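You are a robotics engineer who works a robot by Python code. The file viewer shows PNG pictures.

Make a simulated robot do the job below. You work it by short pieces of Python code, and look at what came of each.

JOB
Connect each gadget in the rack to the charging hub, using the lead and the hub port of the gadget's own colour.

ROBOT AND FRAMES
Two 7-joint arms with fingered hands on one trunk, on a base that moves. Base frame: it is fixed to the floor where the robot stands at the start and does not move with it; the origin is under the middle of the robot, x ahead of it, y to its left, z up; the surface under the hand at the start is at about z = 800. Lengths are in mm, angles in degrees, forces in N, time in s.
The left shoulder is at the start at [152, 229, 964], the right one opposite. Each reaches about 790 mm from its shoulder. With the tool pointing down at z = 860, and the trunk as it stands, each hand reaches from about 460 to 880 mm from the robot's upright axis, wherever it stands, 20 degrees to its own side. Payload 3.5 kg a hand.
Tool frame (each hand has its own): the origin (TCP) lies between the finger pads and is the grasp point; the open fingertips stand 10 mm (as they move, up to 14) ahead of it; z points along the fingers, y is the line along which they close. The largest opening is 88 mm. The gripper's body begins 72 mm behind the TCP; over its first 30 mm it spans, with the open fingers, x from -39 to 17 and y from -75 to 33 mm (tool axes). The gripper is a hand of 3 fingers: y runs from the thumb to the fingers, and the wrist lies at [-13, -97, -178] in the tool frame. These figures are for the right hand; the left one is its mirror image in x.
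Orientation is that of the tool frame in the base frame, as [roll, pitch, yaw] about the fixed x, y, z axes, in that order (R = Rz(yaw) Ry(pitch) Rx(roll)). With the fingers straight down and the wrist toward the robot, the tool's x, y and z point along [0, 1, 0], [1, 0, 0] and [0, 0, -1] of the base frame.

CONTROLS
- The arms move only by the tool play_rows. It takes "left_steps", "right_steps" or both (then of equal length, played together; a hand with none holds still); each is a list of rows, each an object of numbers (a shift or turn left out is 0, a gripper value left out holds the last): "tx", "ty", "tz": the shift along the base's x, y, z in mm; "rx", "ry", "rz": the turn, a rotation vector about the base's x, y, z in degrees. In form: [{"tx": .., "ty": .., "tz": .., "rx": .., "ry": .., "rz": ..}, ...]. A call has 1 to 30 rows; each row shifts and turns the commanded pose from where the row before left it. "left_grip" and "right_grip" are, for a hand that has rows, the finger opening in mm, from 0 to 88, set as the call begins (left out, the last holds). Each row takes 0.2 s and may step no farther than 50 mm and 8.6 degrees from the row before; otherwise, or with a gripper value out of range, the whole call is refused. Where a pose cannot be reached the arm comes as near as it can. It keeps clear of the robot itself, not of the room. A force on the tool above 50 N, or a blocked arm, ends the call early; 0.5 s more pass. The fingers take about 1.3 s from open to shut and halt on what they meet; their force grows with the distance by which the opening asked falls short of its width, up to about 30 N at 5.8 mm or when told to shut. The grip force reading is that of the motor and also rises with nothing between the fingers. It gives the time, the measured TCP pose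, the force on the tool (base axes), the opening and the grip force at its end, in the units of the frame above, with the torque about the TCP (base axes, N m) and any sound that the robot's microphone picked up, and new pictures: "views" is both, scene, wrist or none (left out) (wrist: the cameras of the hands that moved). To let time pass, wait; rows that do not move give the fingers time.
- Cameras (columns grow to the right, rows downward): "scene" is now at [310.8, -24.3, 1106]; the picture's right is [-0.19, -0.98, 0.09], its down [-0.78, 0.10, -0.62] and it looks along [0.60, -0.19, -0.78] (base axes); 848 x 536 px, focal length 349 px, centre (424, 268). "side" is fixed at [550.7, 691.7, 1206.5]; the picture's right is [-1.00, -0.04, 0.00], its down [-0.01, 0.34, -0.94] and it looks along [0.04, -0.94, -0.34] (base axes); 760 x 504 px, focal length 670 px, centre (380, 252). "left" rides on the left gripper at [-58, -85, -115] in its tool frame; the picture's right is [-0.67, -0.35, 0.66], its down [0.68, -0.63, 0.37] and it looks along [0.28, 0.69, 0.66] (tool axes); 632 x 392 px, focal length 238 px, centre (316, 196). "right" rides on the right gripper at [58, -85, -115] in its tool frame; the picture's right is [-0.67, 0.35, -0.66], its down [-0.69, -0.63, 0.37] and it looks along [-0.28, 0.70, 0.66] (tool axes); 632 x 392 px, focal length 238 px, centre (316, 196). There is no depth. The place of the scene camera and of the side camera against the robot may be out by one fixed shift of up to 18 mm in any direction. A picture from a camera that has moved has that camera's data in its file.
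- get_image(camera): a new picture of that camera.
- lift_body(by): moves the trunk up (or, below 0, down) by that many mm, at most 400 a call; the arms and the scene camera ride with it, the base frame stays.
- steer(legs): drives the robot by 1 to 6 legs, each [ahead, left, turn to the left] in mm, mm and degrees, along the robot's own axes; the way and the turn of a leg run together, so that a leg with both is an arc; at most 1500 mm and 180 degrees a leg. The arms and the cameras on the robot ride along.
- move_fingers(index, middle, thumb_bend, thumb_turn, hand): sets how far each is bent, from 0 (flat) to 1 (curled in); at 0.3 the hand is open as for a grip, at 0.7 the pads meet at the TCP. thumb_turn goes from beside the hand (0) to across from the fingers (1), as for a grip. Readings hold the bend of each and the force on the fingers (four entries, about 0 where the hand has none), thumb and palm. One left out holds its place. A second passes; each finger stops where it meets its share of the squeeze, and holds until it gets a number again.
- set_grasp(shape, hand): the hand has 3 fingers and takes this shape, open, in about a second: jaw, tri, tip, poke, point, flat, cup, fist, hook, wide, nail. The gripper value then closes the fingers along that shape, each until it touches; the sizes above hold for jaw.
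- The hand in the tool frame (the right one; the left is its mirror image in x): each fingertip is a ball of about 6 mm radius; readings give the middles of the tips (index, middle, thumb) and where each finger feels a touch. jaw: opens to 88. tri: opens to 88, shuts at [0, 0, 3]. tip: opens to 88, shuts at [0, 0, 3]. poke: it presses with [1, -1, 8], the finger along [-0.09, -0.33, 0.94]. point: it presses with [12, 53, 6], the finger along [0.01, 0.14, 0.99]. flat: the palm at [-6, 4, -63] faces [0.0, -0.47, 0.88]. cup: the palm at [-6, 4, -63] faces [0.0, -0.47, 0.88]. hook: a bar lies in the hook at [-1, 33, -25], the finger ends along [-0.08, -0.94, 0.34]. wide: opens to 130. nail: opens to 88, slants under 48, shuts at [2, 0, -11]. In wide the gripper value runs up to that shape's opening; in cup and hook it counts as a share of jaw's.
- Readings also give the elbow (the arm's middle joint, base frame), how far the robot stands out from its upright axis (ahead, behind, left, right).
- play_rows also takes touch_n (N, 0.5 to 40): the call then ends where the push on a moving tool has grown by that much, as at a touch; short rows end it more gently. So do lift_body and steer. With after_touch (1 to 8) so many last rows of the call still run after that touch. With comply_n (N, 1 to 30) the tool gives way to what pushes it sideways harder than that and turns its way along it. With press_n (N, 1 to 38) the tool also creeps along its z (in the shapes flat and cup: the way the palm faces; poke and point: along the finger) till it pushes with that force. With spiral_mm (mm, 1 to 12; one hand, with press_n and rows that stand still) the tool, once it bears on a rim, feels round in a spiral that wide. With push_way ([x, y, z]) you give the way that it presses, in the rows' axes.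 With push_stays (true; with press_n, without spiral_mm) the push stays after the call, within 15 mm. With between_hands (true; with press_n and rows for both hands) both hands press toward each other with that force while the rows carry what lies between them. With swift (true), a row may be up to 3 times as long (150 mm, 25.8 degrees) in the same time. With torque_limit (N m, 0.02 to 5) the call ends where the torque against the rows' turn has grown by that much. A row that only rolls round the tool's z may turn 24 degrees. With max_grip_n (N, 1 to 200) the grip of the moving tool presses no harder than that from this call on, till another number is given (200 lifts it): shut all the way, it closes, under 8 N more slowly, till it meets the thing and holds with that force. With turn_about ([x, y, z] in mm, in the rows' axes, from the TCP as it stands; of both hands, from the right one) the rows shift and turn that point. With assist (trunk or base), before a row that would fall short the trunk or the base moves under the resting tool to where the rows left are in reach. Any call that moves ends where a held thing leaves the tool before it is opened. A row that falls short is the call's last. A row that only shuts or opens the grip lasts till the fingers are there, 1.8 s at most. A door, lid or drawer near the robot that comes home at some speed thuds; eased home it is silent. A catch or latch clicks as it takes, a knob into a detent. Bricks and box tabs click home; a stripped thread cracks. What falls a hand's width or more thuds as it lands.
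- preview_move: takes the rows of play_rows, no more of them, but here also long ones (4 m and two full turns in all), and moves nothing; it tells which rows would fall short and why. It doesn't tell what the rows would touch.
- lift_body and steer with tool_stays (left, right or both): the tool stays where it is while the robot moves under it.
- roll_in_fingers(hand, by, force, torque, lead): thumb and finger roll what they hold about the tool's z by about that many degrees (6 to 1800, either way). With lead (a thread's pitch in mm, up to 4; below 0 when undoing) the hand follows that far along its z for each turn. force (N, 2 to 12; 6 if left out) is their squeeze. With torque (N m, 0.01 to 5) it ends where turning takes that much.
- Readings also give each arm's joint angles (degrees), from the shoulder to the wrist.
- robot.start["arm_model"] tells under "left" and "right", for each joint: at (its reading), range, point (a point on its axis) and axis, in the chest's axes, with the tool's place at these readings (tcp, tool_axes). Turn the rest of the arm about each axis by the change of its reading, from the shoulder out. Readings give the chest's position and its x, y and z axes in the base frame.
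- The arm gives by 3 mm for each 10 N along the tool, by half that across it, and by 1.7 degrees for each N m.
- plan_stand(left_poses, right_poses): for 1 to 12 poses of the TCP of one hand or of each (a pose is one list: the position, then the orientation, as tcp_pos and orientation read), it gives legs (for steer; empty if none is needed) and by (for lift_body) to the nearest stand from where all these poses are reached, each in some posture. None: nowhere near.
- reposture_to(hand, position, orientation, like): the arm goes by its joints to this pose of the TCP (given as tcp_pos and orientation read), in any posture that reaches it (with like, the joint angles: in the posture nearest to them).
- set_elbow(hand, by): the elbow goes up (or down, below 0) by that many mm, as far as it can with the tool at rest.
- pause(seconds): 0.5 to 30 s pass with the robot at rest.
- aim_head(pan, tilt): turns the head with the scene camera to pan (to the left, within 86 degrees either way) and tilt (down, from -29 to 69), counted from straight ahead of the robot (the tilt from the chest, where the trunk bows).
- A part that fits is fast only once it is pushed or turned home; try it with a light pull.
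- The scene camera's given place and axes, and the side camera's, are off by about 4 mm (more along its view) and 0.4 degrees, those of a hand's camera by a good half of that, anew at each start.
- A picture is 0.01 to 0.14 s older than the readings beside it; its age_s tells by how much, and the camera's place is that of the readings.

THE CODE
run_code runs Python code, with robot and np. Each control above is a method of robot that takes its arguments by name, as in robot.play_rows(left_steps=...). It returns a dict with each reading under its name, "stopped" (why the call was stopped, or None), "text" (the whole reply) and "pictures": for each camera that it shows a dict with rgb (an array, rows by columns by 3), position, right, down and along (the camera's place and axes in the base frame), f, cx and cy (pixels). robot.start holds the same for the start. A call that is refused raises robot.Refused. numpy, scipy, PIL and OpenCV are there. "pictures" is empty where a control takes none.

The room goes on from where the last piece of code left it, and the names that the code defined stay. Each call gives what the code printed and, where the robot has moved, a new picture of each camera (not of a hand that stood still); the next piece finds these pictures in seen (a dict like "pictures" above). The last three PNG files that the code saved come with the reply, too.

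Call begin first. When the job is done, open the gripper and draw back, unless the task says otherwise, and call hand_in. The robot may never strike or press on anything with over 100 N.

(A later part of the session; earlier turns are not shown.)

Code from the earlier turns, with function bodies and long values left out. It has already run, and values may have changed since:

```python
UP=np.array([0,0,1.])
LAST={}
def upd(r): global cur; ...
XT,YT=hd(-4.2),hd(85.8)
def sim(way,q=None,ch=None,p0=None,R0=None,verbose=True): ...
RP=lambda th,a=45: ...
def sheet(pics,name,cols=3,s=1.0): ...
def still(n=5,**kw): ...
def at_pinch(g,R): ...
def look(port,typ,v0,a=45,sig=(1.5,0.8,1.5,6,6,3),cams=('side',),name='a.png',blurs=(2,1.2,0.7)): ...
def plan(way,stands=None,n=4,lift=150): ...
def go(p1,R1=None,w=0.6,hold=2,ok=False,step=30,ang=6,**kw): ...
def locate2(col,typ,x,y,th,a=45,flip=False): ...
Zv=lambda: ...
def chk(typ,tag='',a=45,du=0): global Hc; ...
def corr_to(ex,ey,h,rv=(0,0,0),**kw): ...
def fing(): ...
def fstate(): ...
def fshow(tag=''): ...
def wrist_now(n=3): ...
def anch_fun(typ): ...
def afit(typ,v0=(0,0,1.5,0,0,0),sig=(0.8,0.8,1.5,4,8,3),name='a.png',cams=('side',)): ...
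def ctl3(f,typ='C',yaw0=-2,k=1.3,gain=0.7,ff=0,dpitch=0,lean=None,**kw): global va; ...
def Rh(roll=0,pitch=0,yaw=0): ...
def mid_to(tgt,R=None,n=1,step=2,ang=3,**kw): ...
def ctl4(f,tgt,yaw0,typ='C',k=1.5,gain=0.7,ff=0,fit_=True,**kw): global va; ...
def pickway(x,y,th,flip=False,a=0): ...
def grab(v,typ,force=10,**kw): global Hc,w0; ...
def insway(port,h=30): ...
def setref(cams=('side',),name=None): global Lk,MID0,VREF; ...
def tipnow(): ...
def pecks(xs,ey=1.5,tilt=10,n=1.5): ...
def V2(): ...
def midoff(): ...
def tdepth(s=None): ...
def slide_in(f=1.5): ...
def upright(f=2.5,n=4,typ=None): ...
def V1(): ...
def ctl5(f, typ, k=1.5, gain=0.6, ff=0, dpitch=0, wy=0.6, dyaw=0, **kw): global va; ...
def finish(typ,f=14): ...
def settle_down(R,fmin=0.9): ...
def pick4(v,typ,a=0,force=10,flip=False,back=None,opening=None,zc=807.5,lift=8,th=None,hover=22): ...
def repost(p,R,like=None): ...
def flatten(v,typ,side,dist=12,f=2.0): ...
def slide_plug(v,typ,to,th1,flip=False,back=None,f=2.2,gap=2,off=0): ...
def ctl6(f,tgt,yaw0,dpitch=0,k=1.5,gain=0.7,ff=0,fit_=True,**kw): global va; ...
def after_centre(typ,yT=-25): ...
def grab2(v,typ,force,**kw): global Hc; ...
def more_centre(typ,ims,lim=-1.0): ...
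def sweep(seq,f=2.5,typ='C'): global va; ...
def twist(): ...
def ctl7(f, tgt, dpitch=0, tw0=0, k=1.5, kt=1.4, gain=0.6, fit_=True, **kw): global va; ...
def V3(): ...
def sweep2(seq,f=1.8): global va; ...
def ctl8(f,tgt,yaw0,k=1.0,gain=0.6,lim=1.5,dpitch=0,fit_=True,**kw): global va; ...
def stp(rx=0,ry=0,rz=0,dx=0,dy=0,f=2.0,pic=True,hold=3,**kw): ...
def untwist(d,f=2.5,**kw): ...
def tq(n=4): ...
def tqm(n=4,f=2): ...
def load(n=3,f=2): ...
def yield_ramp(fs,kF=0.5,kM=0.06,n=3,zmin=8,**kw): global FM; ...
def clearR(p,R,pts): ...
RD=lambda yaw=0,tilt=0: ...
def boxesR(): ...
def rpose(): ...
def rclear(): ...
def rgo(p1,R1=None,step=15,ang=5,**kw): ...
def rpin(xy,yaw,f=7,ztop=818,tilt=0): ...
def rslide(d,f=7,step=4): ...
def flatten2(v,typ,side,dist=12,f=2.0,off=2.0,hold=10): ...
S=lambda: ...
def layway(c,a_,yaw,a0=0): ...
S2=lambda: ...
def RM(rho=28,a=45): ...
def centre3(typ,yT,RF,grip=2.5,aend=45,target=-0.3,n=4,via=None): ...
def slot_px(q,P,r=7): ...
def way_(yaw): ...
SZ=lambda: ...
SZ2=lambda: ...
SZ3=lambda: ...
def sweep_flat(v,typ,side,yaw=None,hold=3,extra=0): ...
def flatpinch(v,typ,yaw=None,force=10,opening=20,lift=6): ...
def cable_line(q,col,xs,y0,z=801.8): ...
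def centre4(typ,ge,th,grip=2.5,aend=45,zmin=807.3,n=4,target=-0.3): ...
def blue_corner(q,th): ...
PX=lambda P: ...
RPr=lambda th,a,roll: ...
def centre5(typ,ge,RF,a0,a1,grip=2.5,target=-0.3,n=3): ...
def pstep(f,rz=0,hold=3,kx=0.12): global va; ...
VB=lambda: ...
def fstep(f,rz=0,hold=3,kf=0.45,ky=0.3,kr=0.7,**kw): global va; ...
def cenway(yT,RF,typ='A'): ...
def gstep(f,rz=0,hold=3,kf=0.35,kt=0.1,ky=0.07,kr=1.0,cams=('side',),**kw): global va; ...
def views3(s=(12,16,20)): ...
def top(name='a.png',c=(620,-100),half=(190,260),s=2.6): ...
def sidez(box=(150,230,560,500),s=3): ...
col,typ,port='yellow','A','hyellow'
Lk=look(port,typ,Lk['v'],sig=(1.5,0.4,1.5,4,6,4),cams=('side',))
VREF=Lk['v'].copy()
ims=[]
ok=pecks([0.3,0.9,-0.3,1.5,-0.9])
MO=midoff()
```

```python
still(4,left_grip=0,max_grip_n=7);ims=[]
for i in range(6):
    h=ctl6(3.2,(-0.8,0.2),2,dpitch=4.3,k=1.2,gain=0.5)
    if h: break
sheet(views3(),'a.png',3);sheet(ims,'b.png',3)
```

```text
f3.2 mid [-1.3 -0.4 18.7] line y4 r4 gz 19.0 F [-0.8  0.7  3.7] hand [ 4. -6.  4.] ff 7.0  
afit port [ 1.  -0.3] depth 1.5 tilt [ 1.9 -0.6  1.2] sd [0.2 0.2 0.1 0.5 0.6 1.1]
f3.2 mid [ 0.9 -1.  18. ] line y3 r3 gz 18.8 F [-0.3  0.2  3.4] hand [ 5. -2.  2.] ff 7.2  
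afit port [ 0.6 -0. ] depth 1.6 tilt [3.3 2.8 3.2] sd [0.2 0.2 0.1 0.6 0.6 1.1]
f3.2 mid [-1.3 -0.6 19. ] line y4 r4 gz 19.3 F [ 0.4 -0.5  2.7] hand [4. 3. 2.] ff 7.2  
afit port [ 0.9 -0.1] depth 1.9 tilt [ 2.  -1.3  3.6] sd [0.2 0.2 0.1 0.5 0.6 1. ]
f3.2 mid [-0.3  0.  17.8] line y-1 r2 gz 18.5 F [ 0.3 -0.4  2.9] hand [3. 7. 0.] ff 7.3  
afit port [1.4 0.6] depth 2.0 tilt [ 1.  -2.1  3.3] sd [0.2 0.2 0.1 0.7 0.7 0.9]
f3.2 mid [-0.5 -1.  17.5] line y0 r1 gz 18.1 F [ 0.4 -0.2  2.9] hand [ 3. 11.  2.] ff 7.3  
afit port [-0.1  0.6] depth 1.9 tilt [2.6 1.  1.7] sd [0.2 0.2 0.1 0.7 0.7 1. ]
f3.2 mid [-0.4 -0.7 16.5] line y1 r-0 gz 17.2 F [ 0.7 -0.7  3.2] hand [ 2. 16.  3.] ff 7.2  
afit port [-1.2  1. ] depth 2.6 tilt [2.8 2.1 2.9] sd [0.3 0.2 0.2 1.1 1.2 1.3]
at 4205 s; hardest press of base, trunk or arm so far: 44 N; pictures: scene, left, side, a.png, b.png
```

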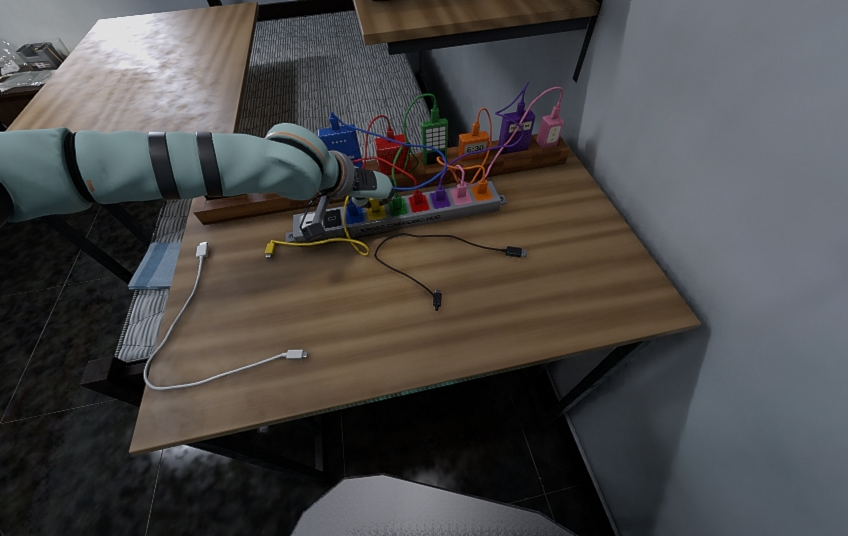

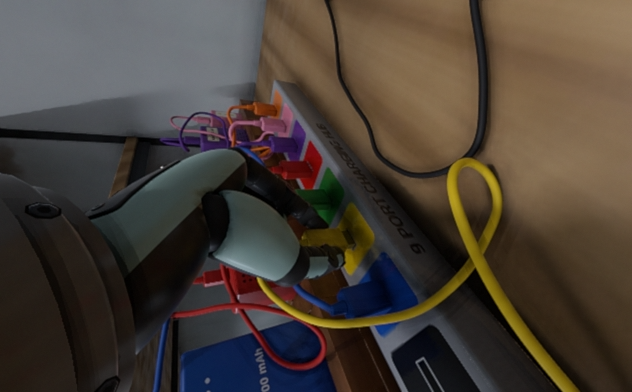

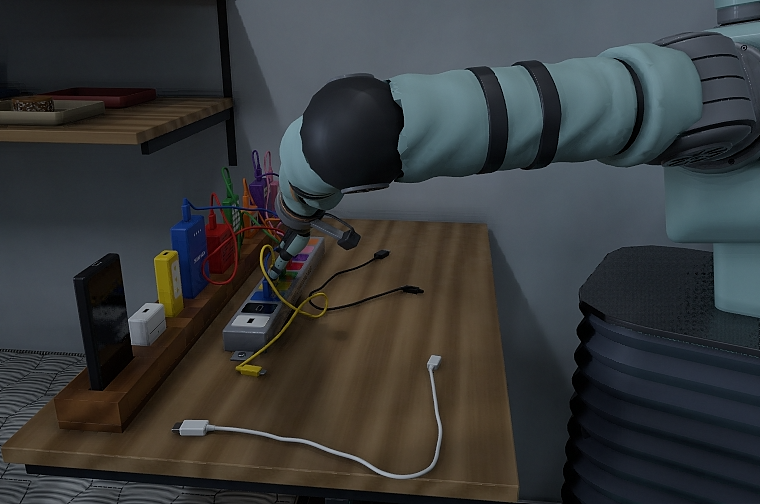

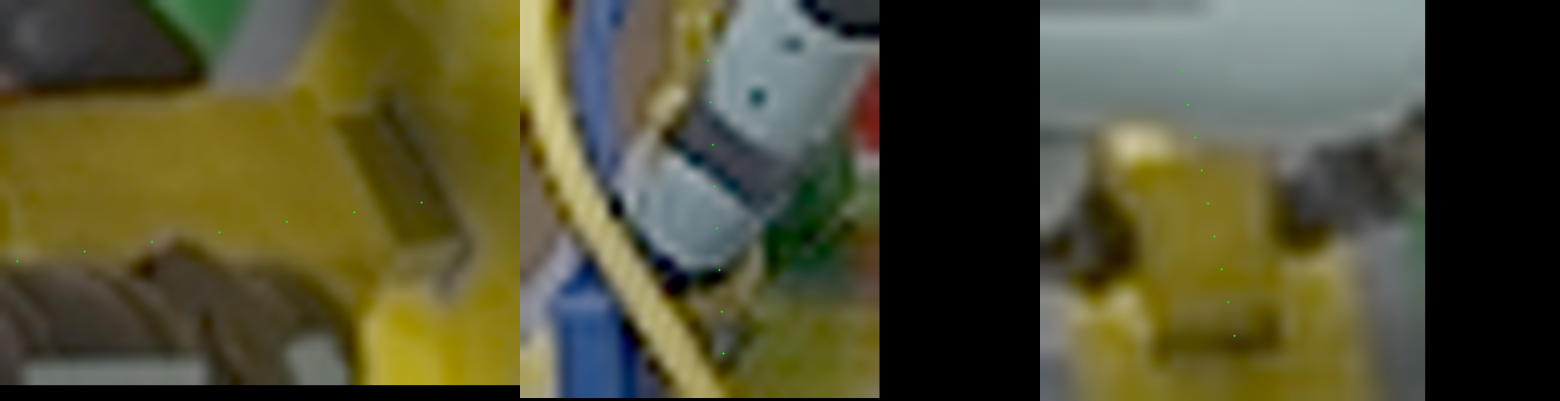

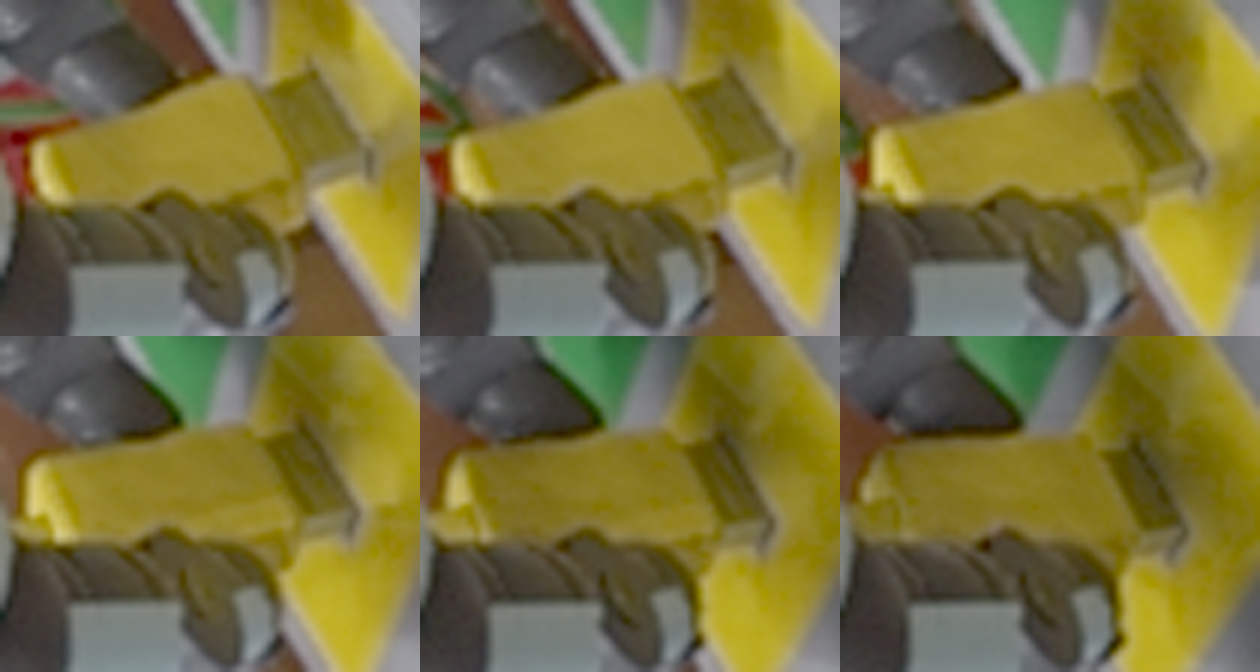

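```python
still(4,left_grip=0,max_grip_n=11);ims=[];h=False
for f in (5,7,9,10.5,11.5,12.5):
    h=ctl6(f,(0.0,-0.2),1,fit_=False,k=1,gain=0.5)
    if h: break
print(h);sheet(views3(),'a.png',3);sheet(ims,'b.png',3)
```

```text
f5.0 mid [-1.5  0.  17.6] line y1 r5 gz 17.4 F [ 0.8 -1.6  4.4] hand [ 1. 16.  3.] ff 11.1  
f7.0 mid [ 0.5 -0.2 17.2] line y-3 r7 gz 16.5 F [ 0.2 -1.4  6.1] hand [-1. 16.  3.] ff 10.9  
f9.0 mid [-0.2 -0.5 15.5] line y-4 r10 gz 15.1 F [-0.3 -1.   7.6] hand [-2. 16.  5.] ff 10.9  
f10.5 mid [ 0.9 -0.7 15. ] line y-2 r7 gz 15.0 F [-0.5 -0.4  9.2] hand [-4. 16.  7.] ff 10.8  
f11.5 mid [-1.2 -1.5 13.3] line y-0 r9 gz 12.6 F [-0.5 -0.3 11. ] hand [-4. 16.  9.] ff 10.9  
f12.5 mid [-0.5 -1.2 11.9] line y0 r9 gz 11.3 F [-0.6 -1.2 11.2] hand [-5. 16. 10.] ff 11.0  
False
at 4214 s; hardest press of base, trunk or arm so far: 44 N; pictures: scene, left, side, a.png, b.png
```

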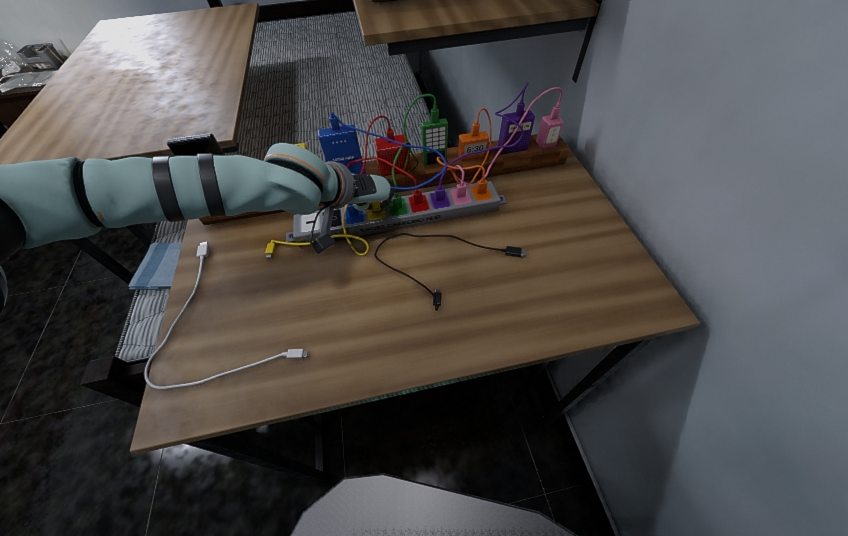

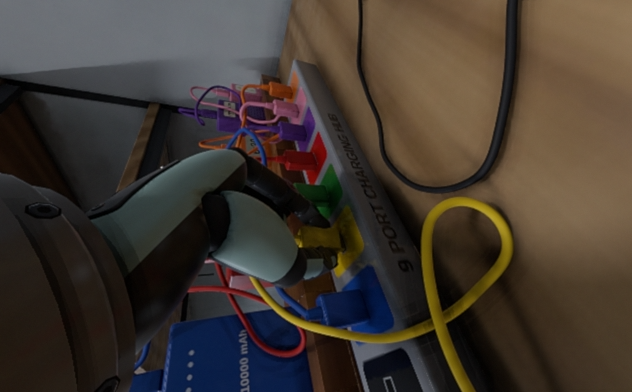

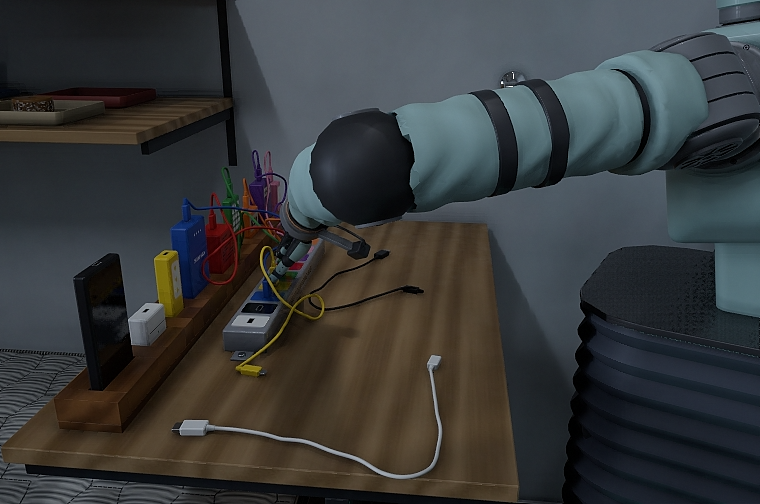

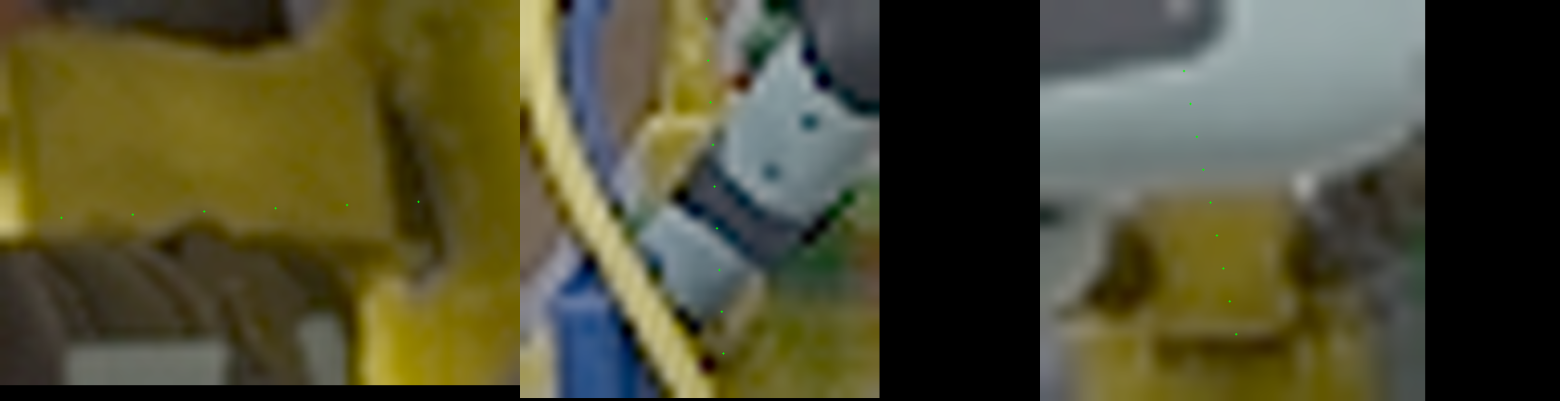

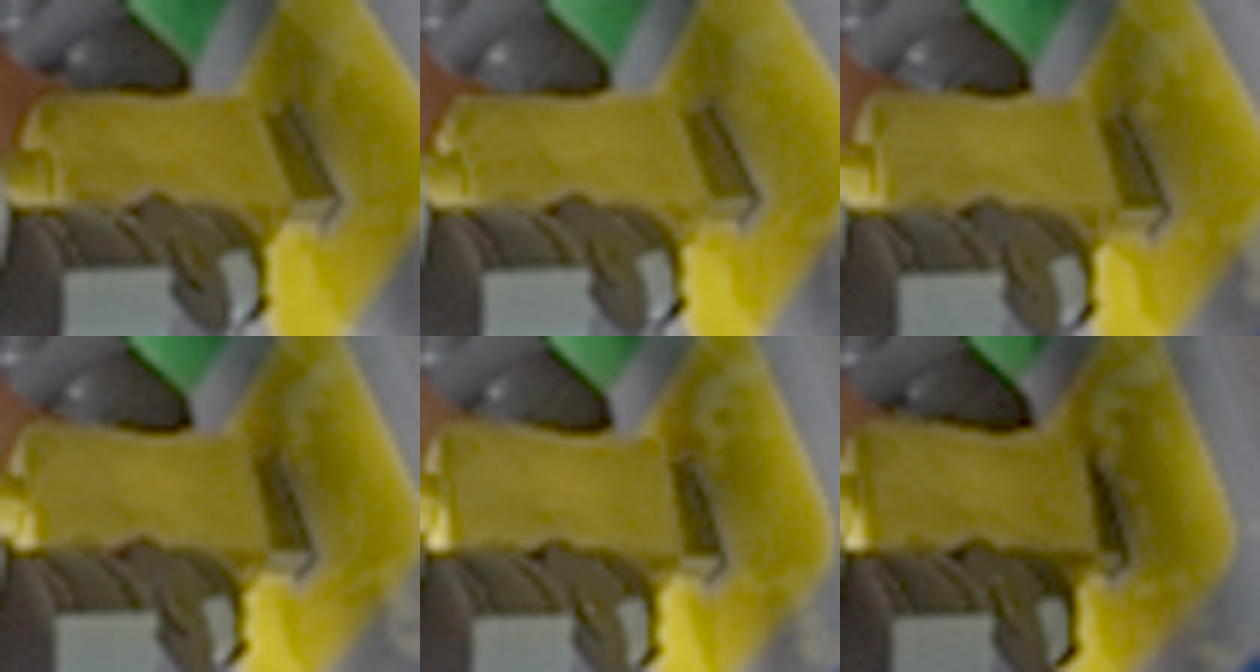

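```python
ims=[]
for f in (12.5,13):
    h=ctl6(f,(0.0,-0.5),0,fit_=False,k=1,gain=0.5)
    if h or fstate()['mid'][2]<8.5: break
va=afit(typ,v0=(0,0,5,0,0,0),name=None)
print(h);sheet(views3(),'a.png',3);sheet(ims,'b.png',3)
```

```text
f12.5 mid [ 0.1 -0.8 10.1] line y0 r7 gz 9.5 F [-1.2 -1.1 10.9] hand [-7. 16.  9.] ff 11.1  ['heard: snap']
afit port [ 0.6 -0.4] depth 6.8 tilt [ 3.5  1.6 -0.5] sd [0.4 0.4 0.2 1.1 1.2 2. ]
True
at 4216 s; hardest press of base, trunk or arm so far: 44 N; pictures: scene, side, a.png, b.png
```

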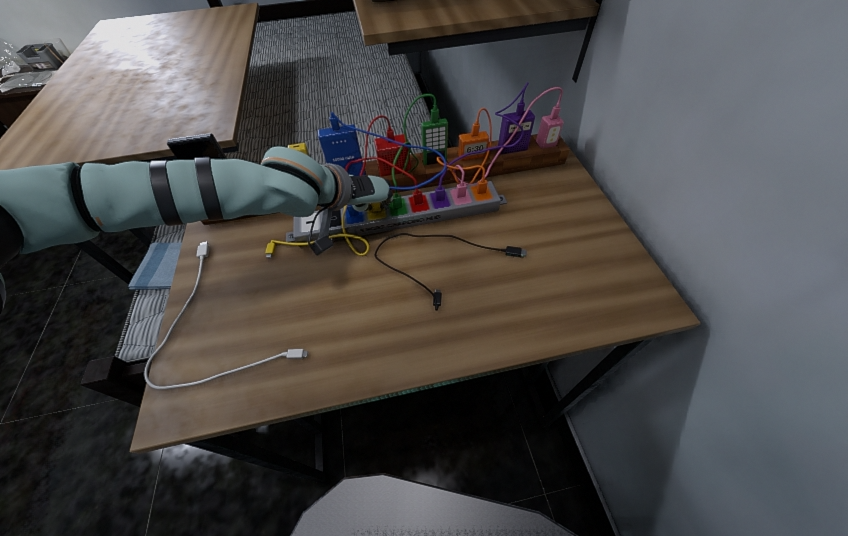

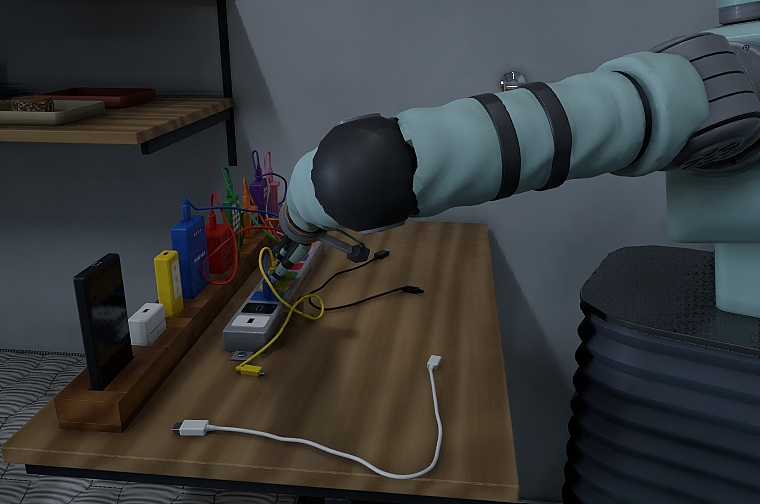

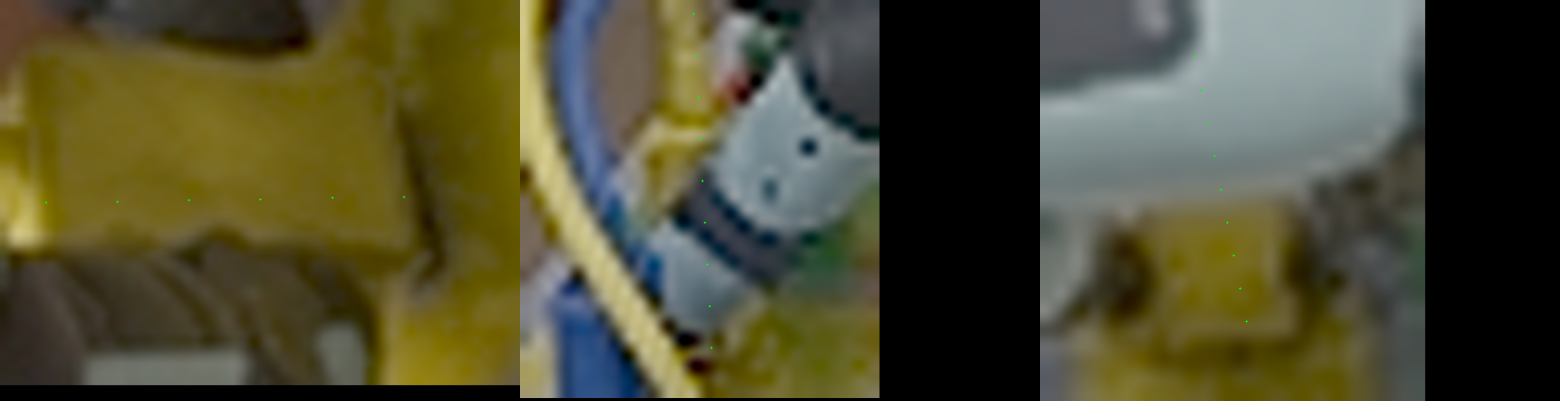

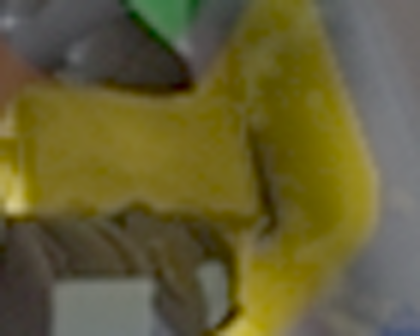

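```python
ims=finish(typ,13);sheet(ims,'a.png',2)
go(*at_pinch([660,-215,930],RP(190,-20)))
top('b.png',(640,-100),(170,260))
```

```text
home mid [-0.2 -0.6  9.7] line y0 r7 gz 9.0 F [-1.2  0.5 12.1] hand [-7. 16.  9.] ff 10.9  
t 4224.9 stop None dev [-0.16  1.14 -0.82] [-0.01  0.03  0.01] F [-0.1, 0.5, -0.1] [-0.52, 0.27, 0.09] w 24.6 gf 0.1 ff [0.0, 0.0, 0.1, 0.0, 0.1, 0.0] q [ 73.  72. -72. 114.  58. -47.  27.] 
at 4227 s; hardest press of base, trunk or arm so far: 44 N; pictures: scene, left, side, a.png, b.png
```

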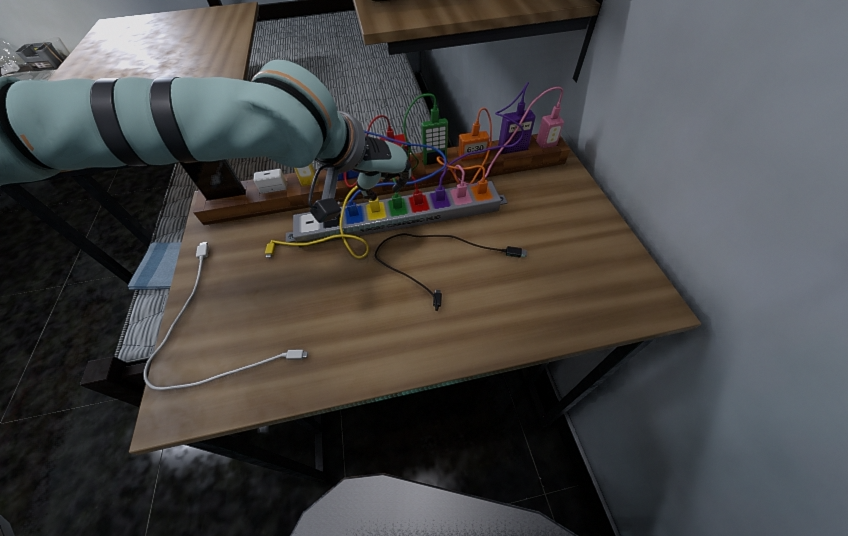

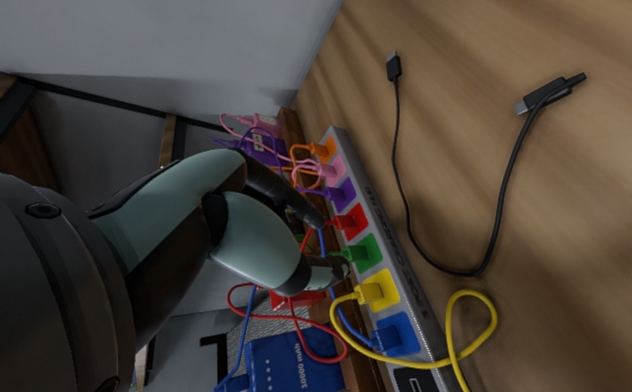

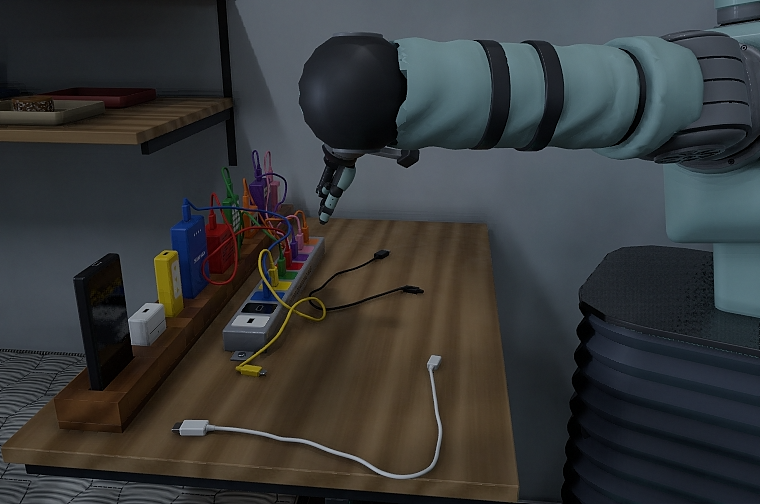

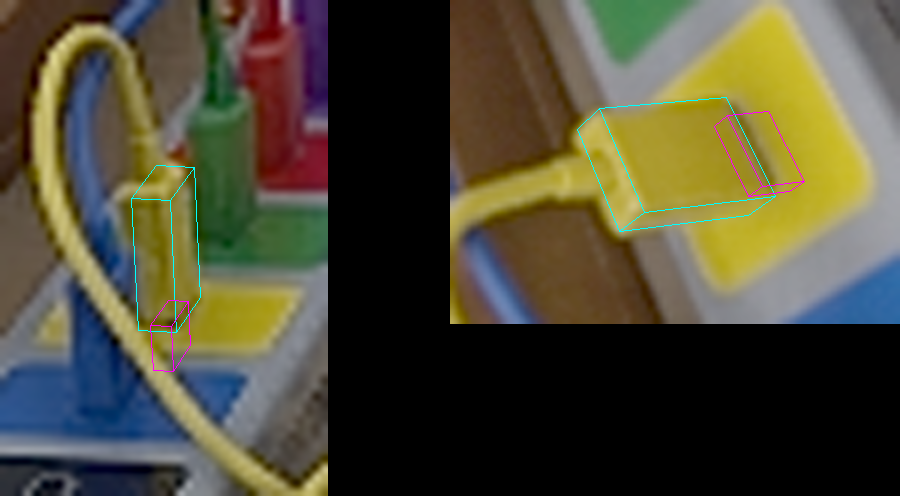

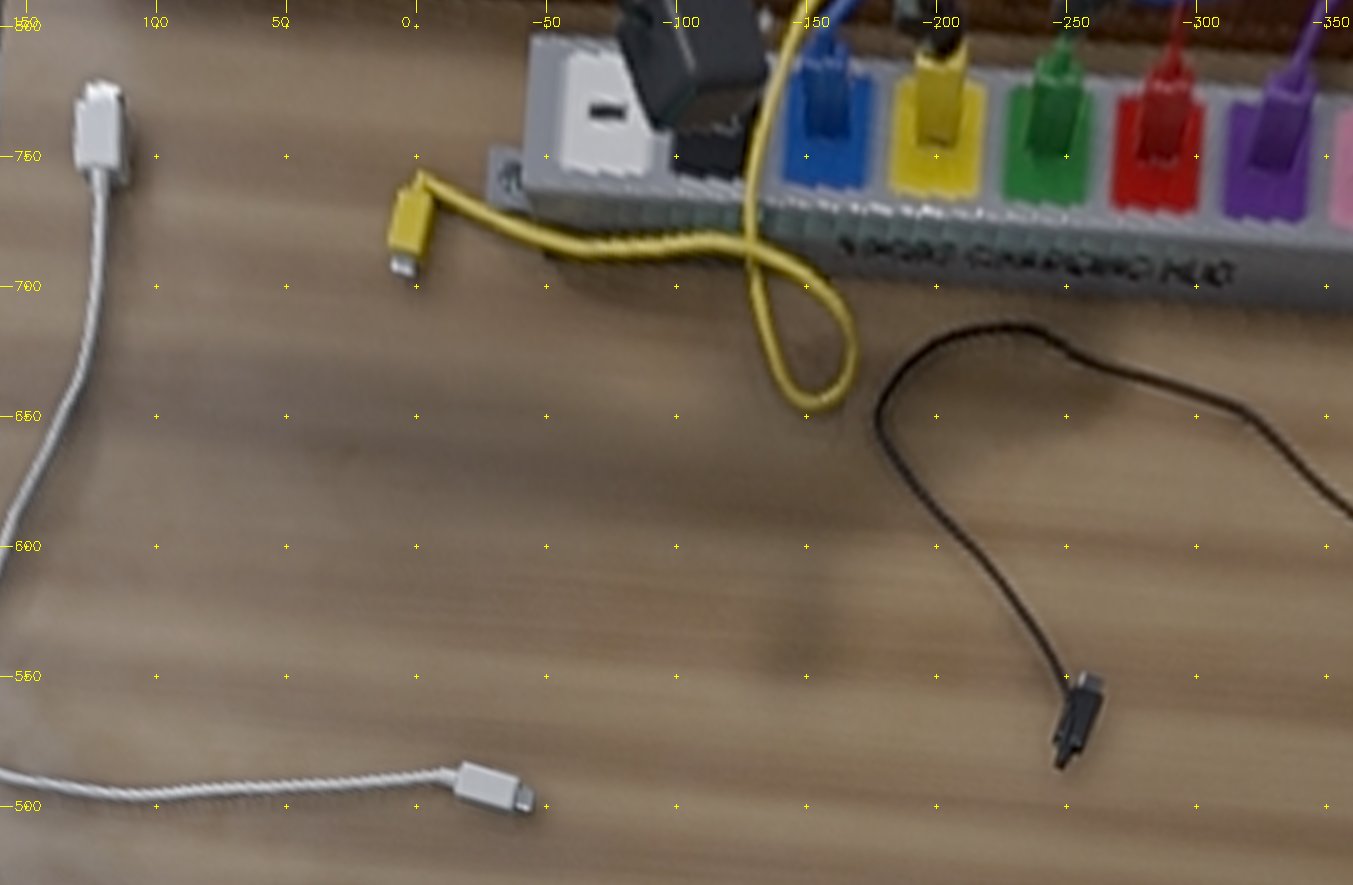

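```python
col,typ,port='yellow','C','gyellow'
wayY=[at_pinch([700,-30,900],RP(180,0))]+pickway(711,3,170)+[at_pinch([690,-10,830],RP(140,0)),at_pinch([675,-50,850],RP(100,0))]+cenway(-25,RM)+[at_pinch([690,-75,875],RM(16,15)[0]),at_pinch([720,-75,930],RP(130,-12)),at_pinch([770,-85,965],RP(160,-33))]+insway(port,45)
_=sim(wayY)
o=plan(wayY,stands=['here',(105,-125,-35),(120,-100,-35),(130,-70,-30),(110,-60,-35),(140,-100,-35),(130,-130,-40)],n=6)
```

```text
[700. -30. 903.] q [ 65.  93. -67. 100. 141. -56. -40.] err 0.1 elb [ 517.  263. 1158.] (71.6, 'hub', 'h12')
   [723.8    0.74 860.5 ] q [ 60.  87. -67.  86. 151. -66. -58.] err 0.1 elb [ 530.  251. 1129.] (33.5, 'hub', 'h12')
   [723.8    0.74 810.5 ] q [ 56.  82. -67.  82. 150. -62. -64.] err 0.1 elb [ 536.  243. 1102.] (3.5, 'hub', 'h8')
   [690. -10. 833.] q [ 61.  79. -67.  81. 155. -86. -73.] err 0.1 elb [ 548.  224. 1103.] (3.5, 'hub', 'h8')
   [675. -50. 853.] q [  72.   67.  -71.   75.  161. -117.  -81.] err 0.1 elb [ 580.  157. 1096.] (3.5, 'hub', 'h8')
   [701.65 -76.59 847.08] q [  71.   68.  -66.   94.  125. -102.  -84.] err 0.1 elb [ 577.  164. 1097.] (3.5, 'hub', 'h8')
   [706.34 -76.94 838.25] q [  70.   67.  -66.   92.  124. -102.  -85.] err 0.2 elb [ 577.  161. 1091.] (3.5, 'hub', 'h8')
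   [707.53 -79.15 835.7 ] q [  88.   41.  -95.   61.  145. -132.  -46.] err 0.2 elb [ 591.   10. 1097.] (3.5, 'hub', 'h8')
   [689.15 -75.72 877.79] q [  83.   60.  -77.   81.  148. -124.  -68.] err 0.2 elb [ 593.  108. 1120.] (3.5, 'hub', 'h8')
   [719.6  -74.52 932.93] q [ 71.  76. -60.  80. 158. -95. -73.] err 0.2 elb [ 564.  198. 1125.] (3.5, 'hub', 'h8')
   [768.46 -84.44 967.52] q [ 64.  88. -55.  98. 130. -48. -66.] err 0.2 elb [ 530.  250. 1147.] (3.5, 'hub', 'h8')
   [840.9  -93.21 962.82] q [ 69.  83. -63.  94.  93. -30. -42.] err 0.2 elb [ 546.  228. 1138.] (3.5, 'hub', 'h8')
   [840.88 -93.54 935.79] q [ 71.  80. -66.  93.  85. -38. -35.] err 0.2 elb [ 556.  213. 1132.] (3.5, 'hub', 'h8')
   [841.65 -93.35 936.37] q [ 74.  76. -65.  79. 121. -51. -50.] err 0.2 elb [ 566.  193. 1130.] (3.5, 'hub', 'h8')
   [841.66 -93.11 930.36] q [ 69.  79. -64.  83. 118. -38. -47.] err 0.2 elb [ 557.  210. 1124.] (3.5, 'hub', 'h8')
   (41, (105, -125, -35), array([ 63., 106., -75., 102., -54.,  51., 100.]), array([ 70.,  93., -75.,  87., -60.,  29., 103.]))
   (38, 'here', array([ 71.,  94., -75., 100., -65.,  54., 109.]), array([ 76.,  80., -74.,  83., -73.,  33., 112.]))
   (34, (120, -100, -35), array([ 65., 105., -75., 107., -58.,  47., 108.]), array([ 71.,  92., -75.,  92., -71.,  27., 116.]))
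   (34, (130, -70, -30), array([ 48.,  89., -45., 105., -83.,  59., 123.]), array([  55.,   73.,  -41.,   88., -106.,   48.,  125.]))
   (33, (110, -60, -35), array([ 44.,  95., -45., 103., -75.,  55., 120.]), array([ 52.,  78., -41.,  86., -99.,  45., 124.]))
   (32, (140, -100, -35), array([ 36., 106., -45., 111., -61.,  46., 113.]), array([ 44.,  89., -40.,  96., -92.,  37., 126.]))
at 4227 s; hardest press of base, trunk or arm so far: 44 N; pictures: none, as the robot has not moved
```

```python
go(*at_pinch([690,-60,930],RP(180,0)),left_grip=22)
go(*at_pinch([740,-5,900],RP(172,0)))
v,ims=locate2(col,typ,711,3,170,a=0)
sheet(ims+[LAST['left']],'a.png',2);print(cur['left_joint angles'])
```

```text
detect 0.83 [710.4   1. ] 165
fit6 [710.26   0.32 805.02 165.9    1.49   3.96] sd [0.06 0.21 0.38 0.36 0.64 0.83] shifts [-0.57  0.3  -0.9  -0.05  1.48  0.54]
[62.5, 79.9, -64.4, 73.1, 152.2, -73.9, -58.1]
at 4232 s; hardest press of base, trunk or arm so far: 44 N; pictures: scene, left, side, a.png
```

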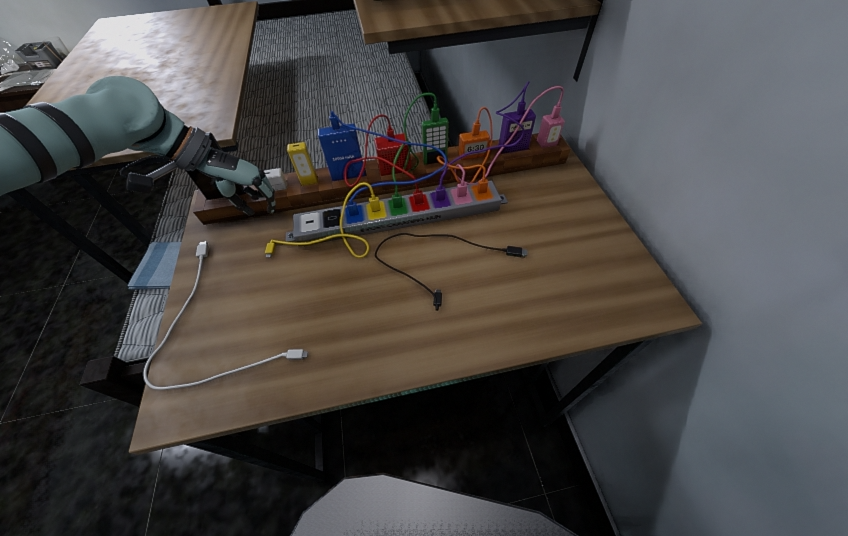

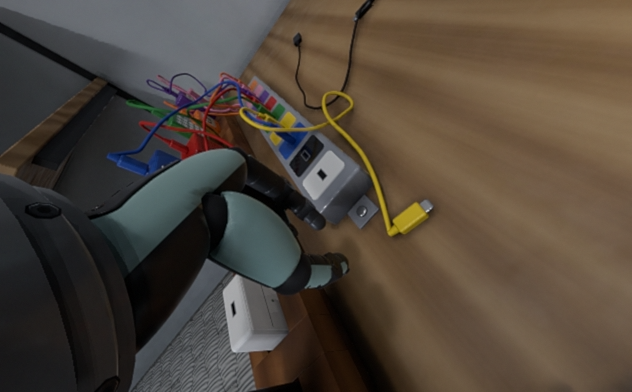

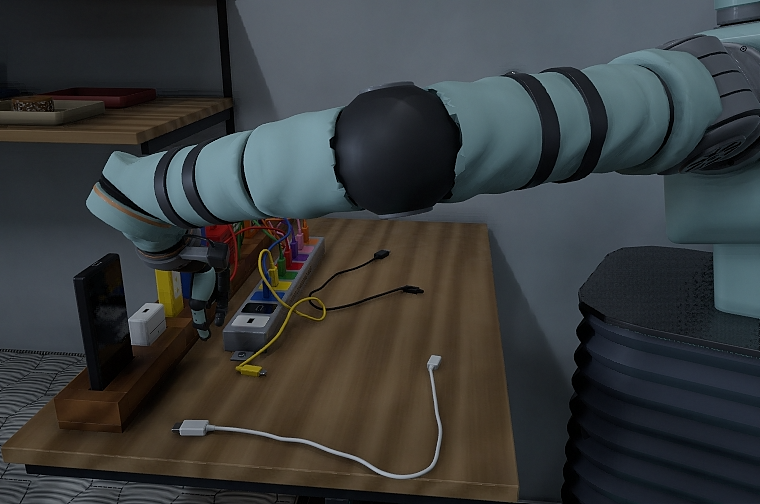

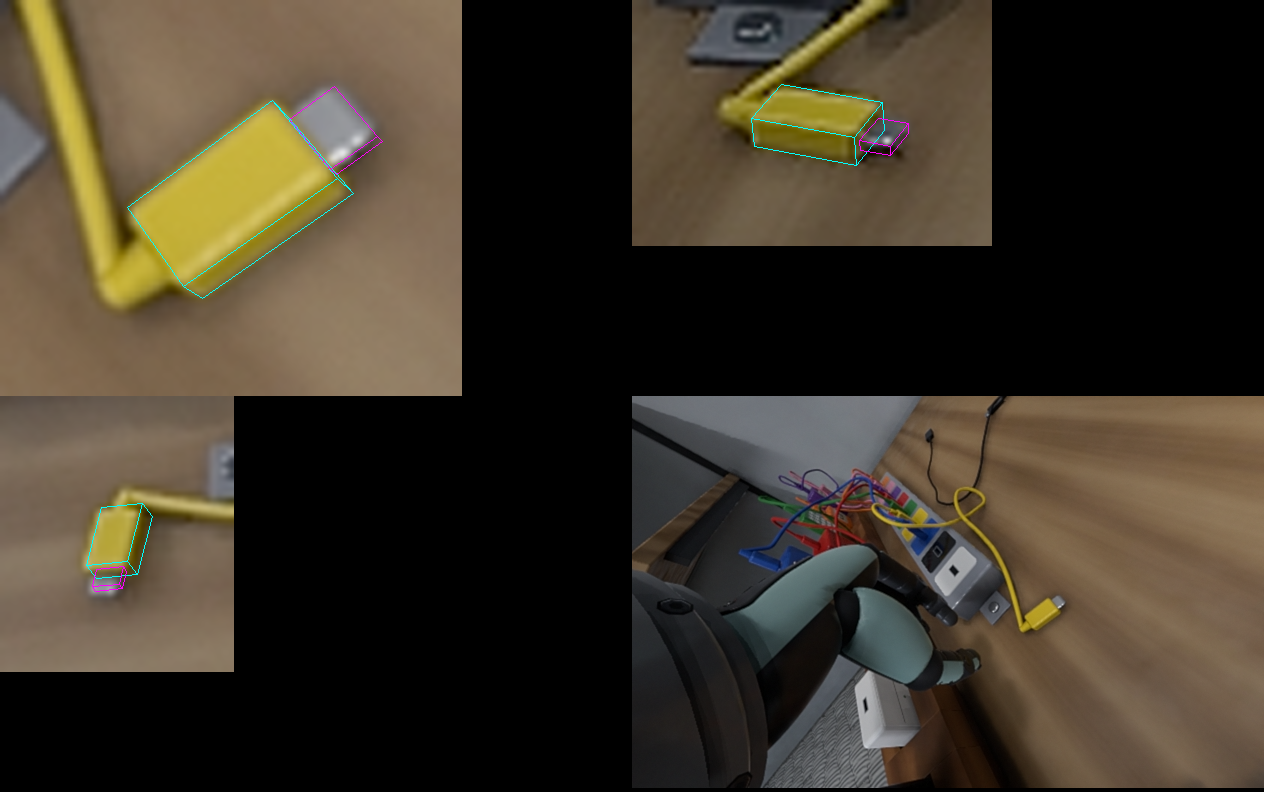

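```python
ims=grab2(v,'C',7,opening=19)
for g,yw in (([712,2,817],140),([700,2,820],110),([688,-15,826],92)):
    go(*at_pinch(g,RP(yw,0)),step=6,ang=5,w=0.3);chk(typ,'turn',0);ims.append(Zv())
sheet(ims,'a.png',3);print(cur['left_joint angles'])
```

```text
down: pinch z 808.1 [-0.28, -0.13, -0.34] [0.0, 0.0, 0.0, 0.1, 0.1, 0.0]
shut t 4242.7 ff 5.4 5.9 gf 7.1 w 11.3 tips [-0.8, 10.4, 3.5] [0.6, -9.5, 1.5] bend [0.65, 1.0, 0.66, 1.0]
lifted t 4243.6 ff 5.1 5.1 gf 7.3 w 11.3 tips [-0.8, 10.4, 3.5] [0.6, -9.5, 1.5] bend [0.65, 1.0, 0.66, 1.0]
hand [ 0.4  1.4 -3.5  4.4 -4.1 -2. ] [[-0.8, 10.4, 3.5], [6.4, -1.7, -49.2], [0.6, -9.5, 1.5]]
wait t 4245.1 ff 5.2 gf 6.8 w 11.3 hand [ 0.3  1.5 -3.3  1.1 -6.7 -2.2] tips [-0.8, 10.4, 3.5] [0.6, -9.5, 1.5]
wait t 4246.0 ff 5.1 gf 7.1 w 11.3 hand [ 0.2  1.5 -3.2 -1.3 -7.3 -2.2] tips [-0.8, 10.4, 3.5] [0.6, -9.5, 1.5]
turn t 4247.9 ff 5.1 gf 7.2 w 11.3 hand [  0.5   1.4  -4.   -3.5 -12.   -1.6] tips [-0.8, 10.4, 3.5] [0.6, -9.5, 1.5]
!!! arm clearance (12.2, 'black', 'fore') [568.6, 183.9, 1081.4]
turn t 4249.5 ff 5.1 gf 7.6 w 11.3 hand [ 0.5  1.6 -3.7 -1.3 -8.1 -2.6] tips [-0.8, 10.4, 3.5] [0.6, -9.5, 1.5]
turn t 4250.8 ff 5.1 gf 7.2 w 11.3 hand [ 0.6  1.6 -3.8 -2.9 -8.7 -2.8] tips [-0.8, 10.4, 3.5] [0.6, -9.5, 1.5]
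[69.1, 66.2, -69.4, 71.2, 159.4, -123.6, -88.6]
at 4251 s; hardest press of base, trunk or arm so far: 44 N; pictures: scene, left, side, a.png
```

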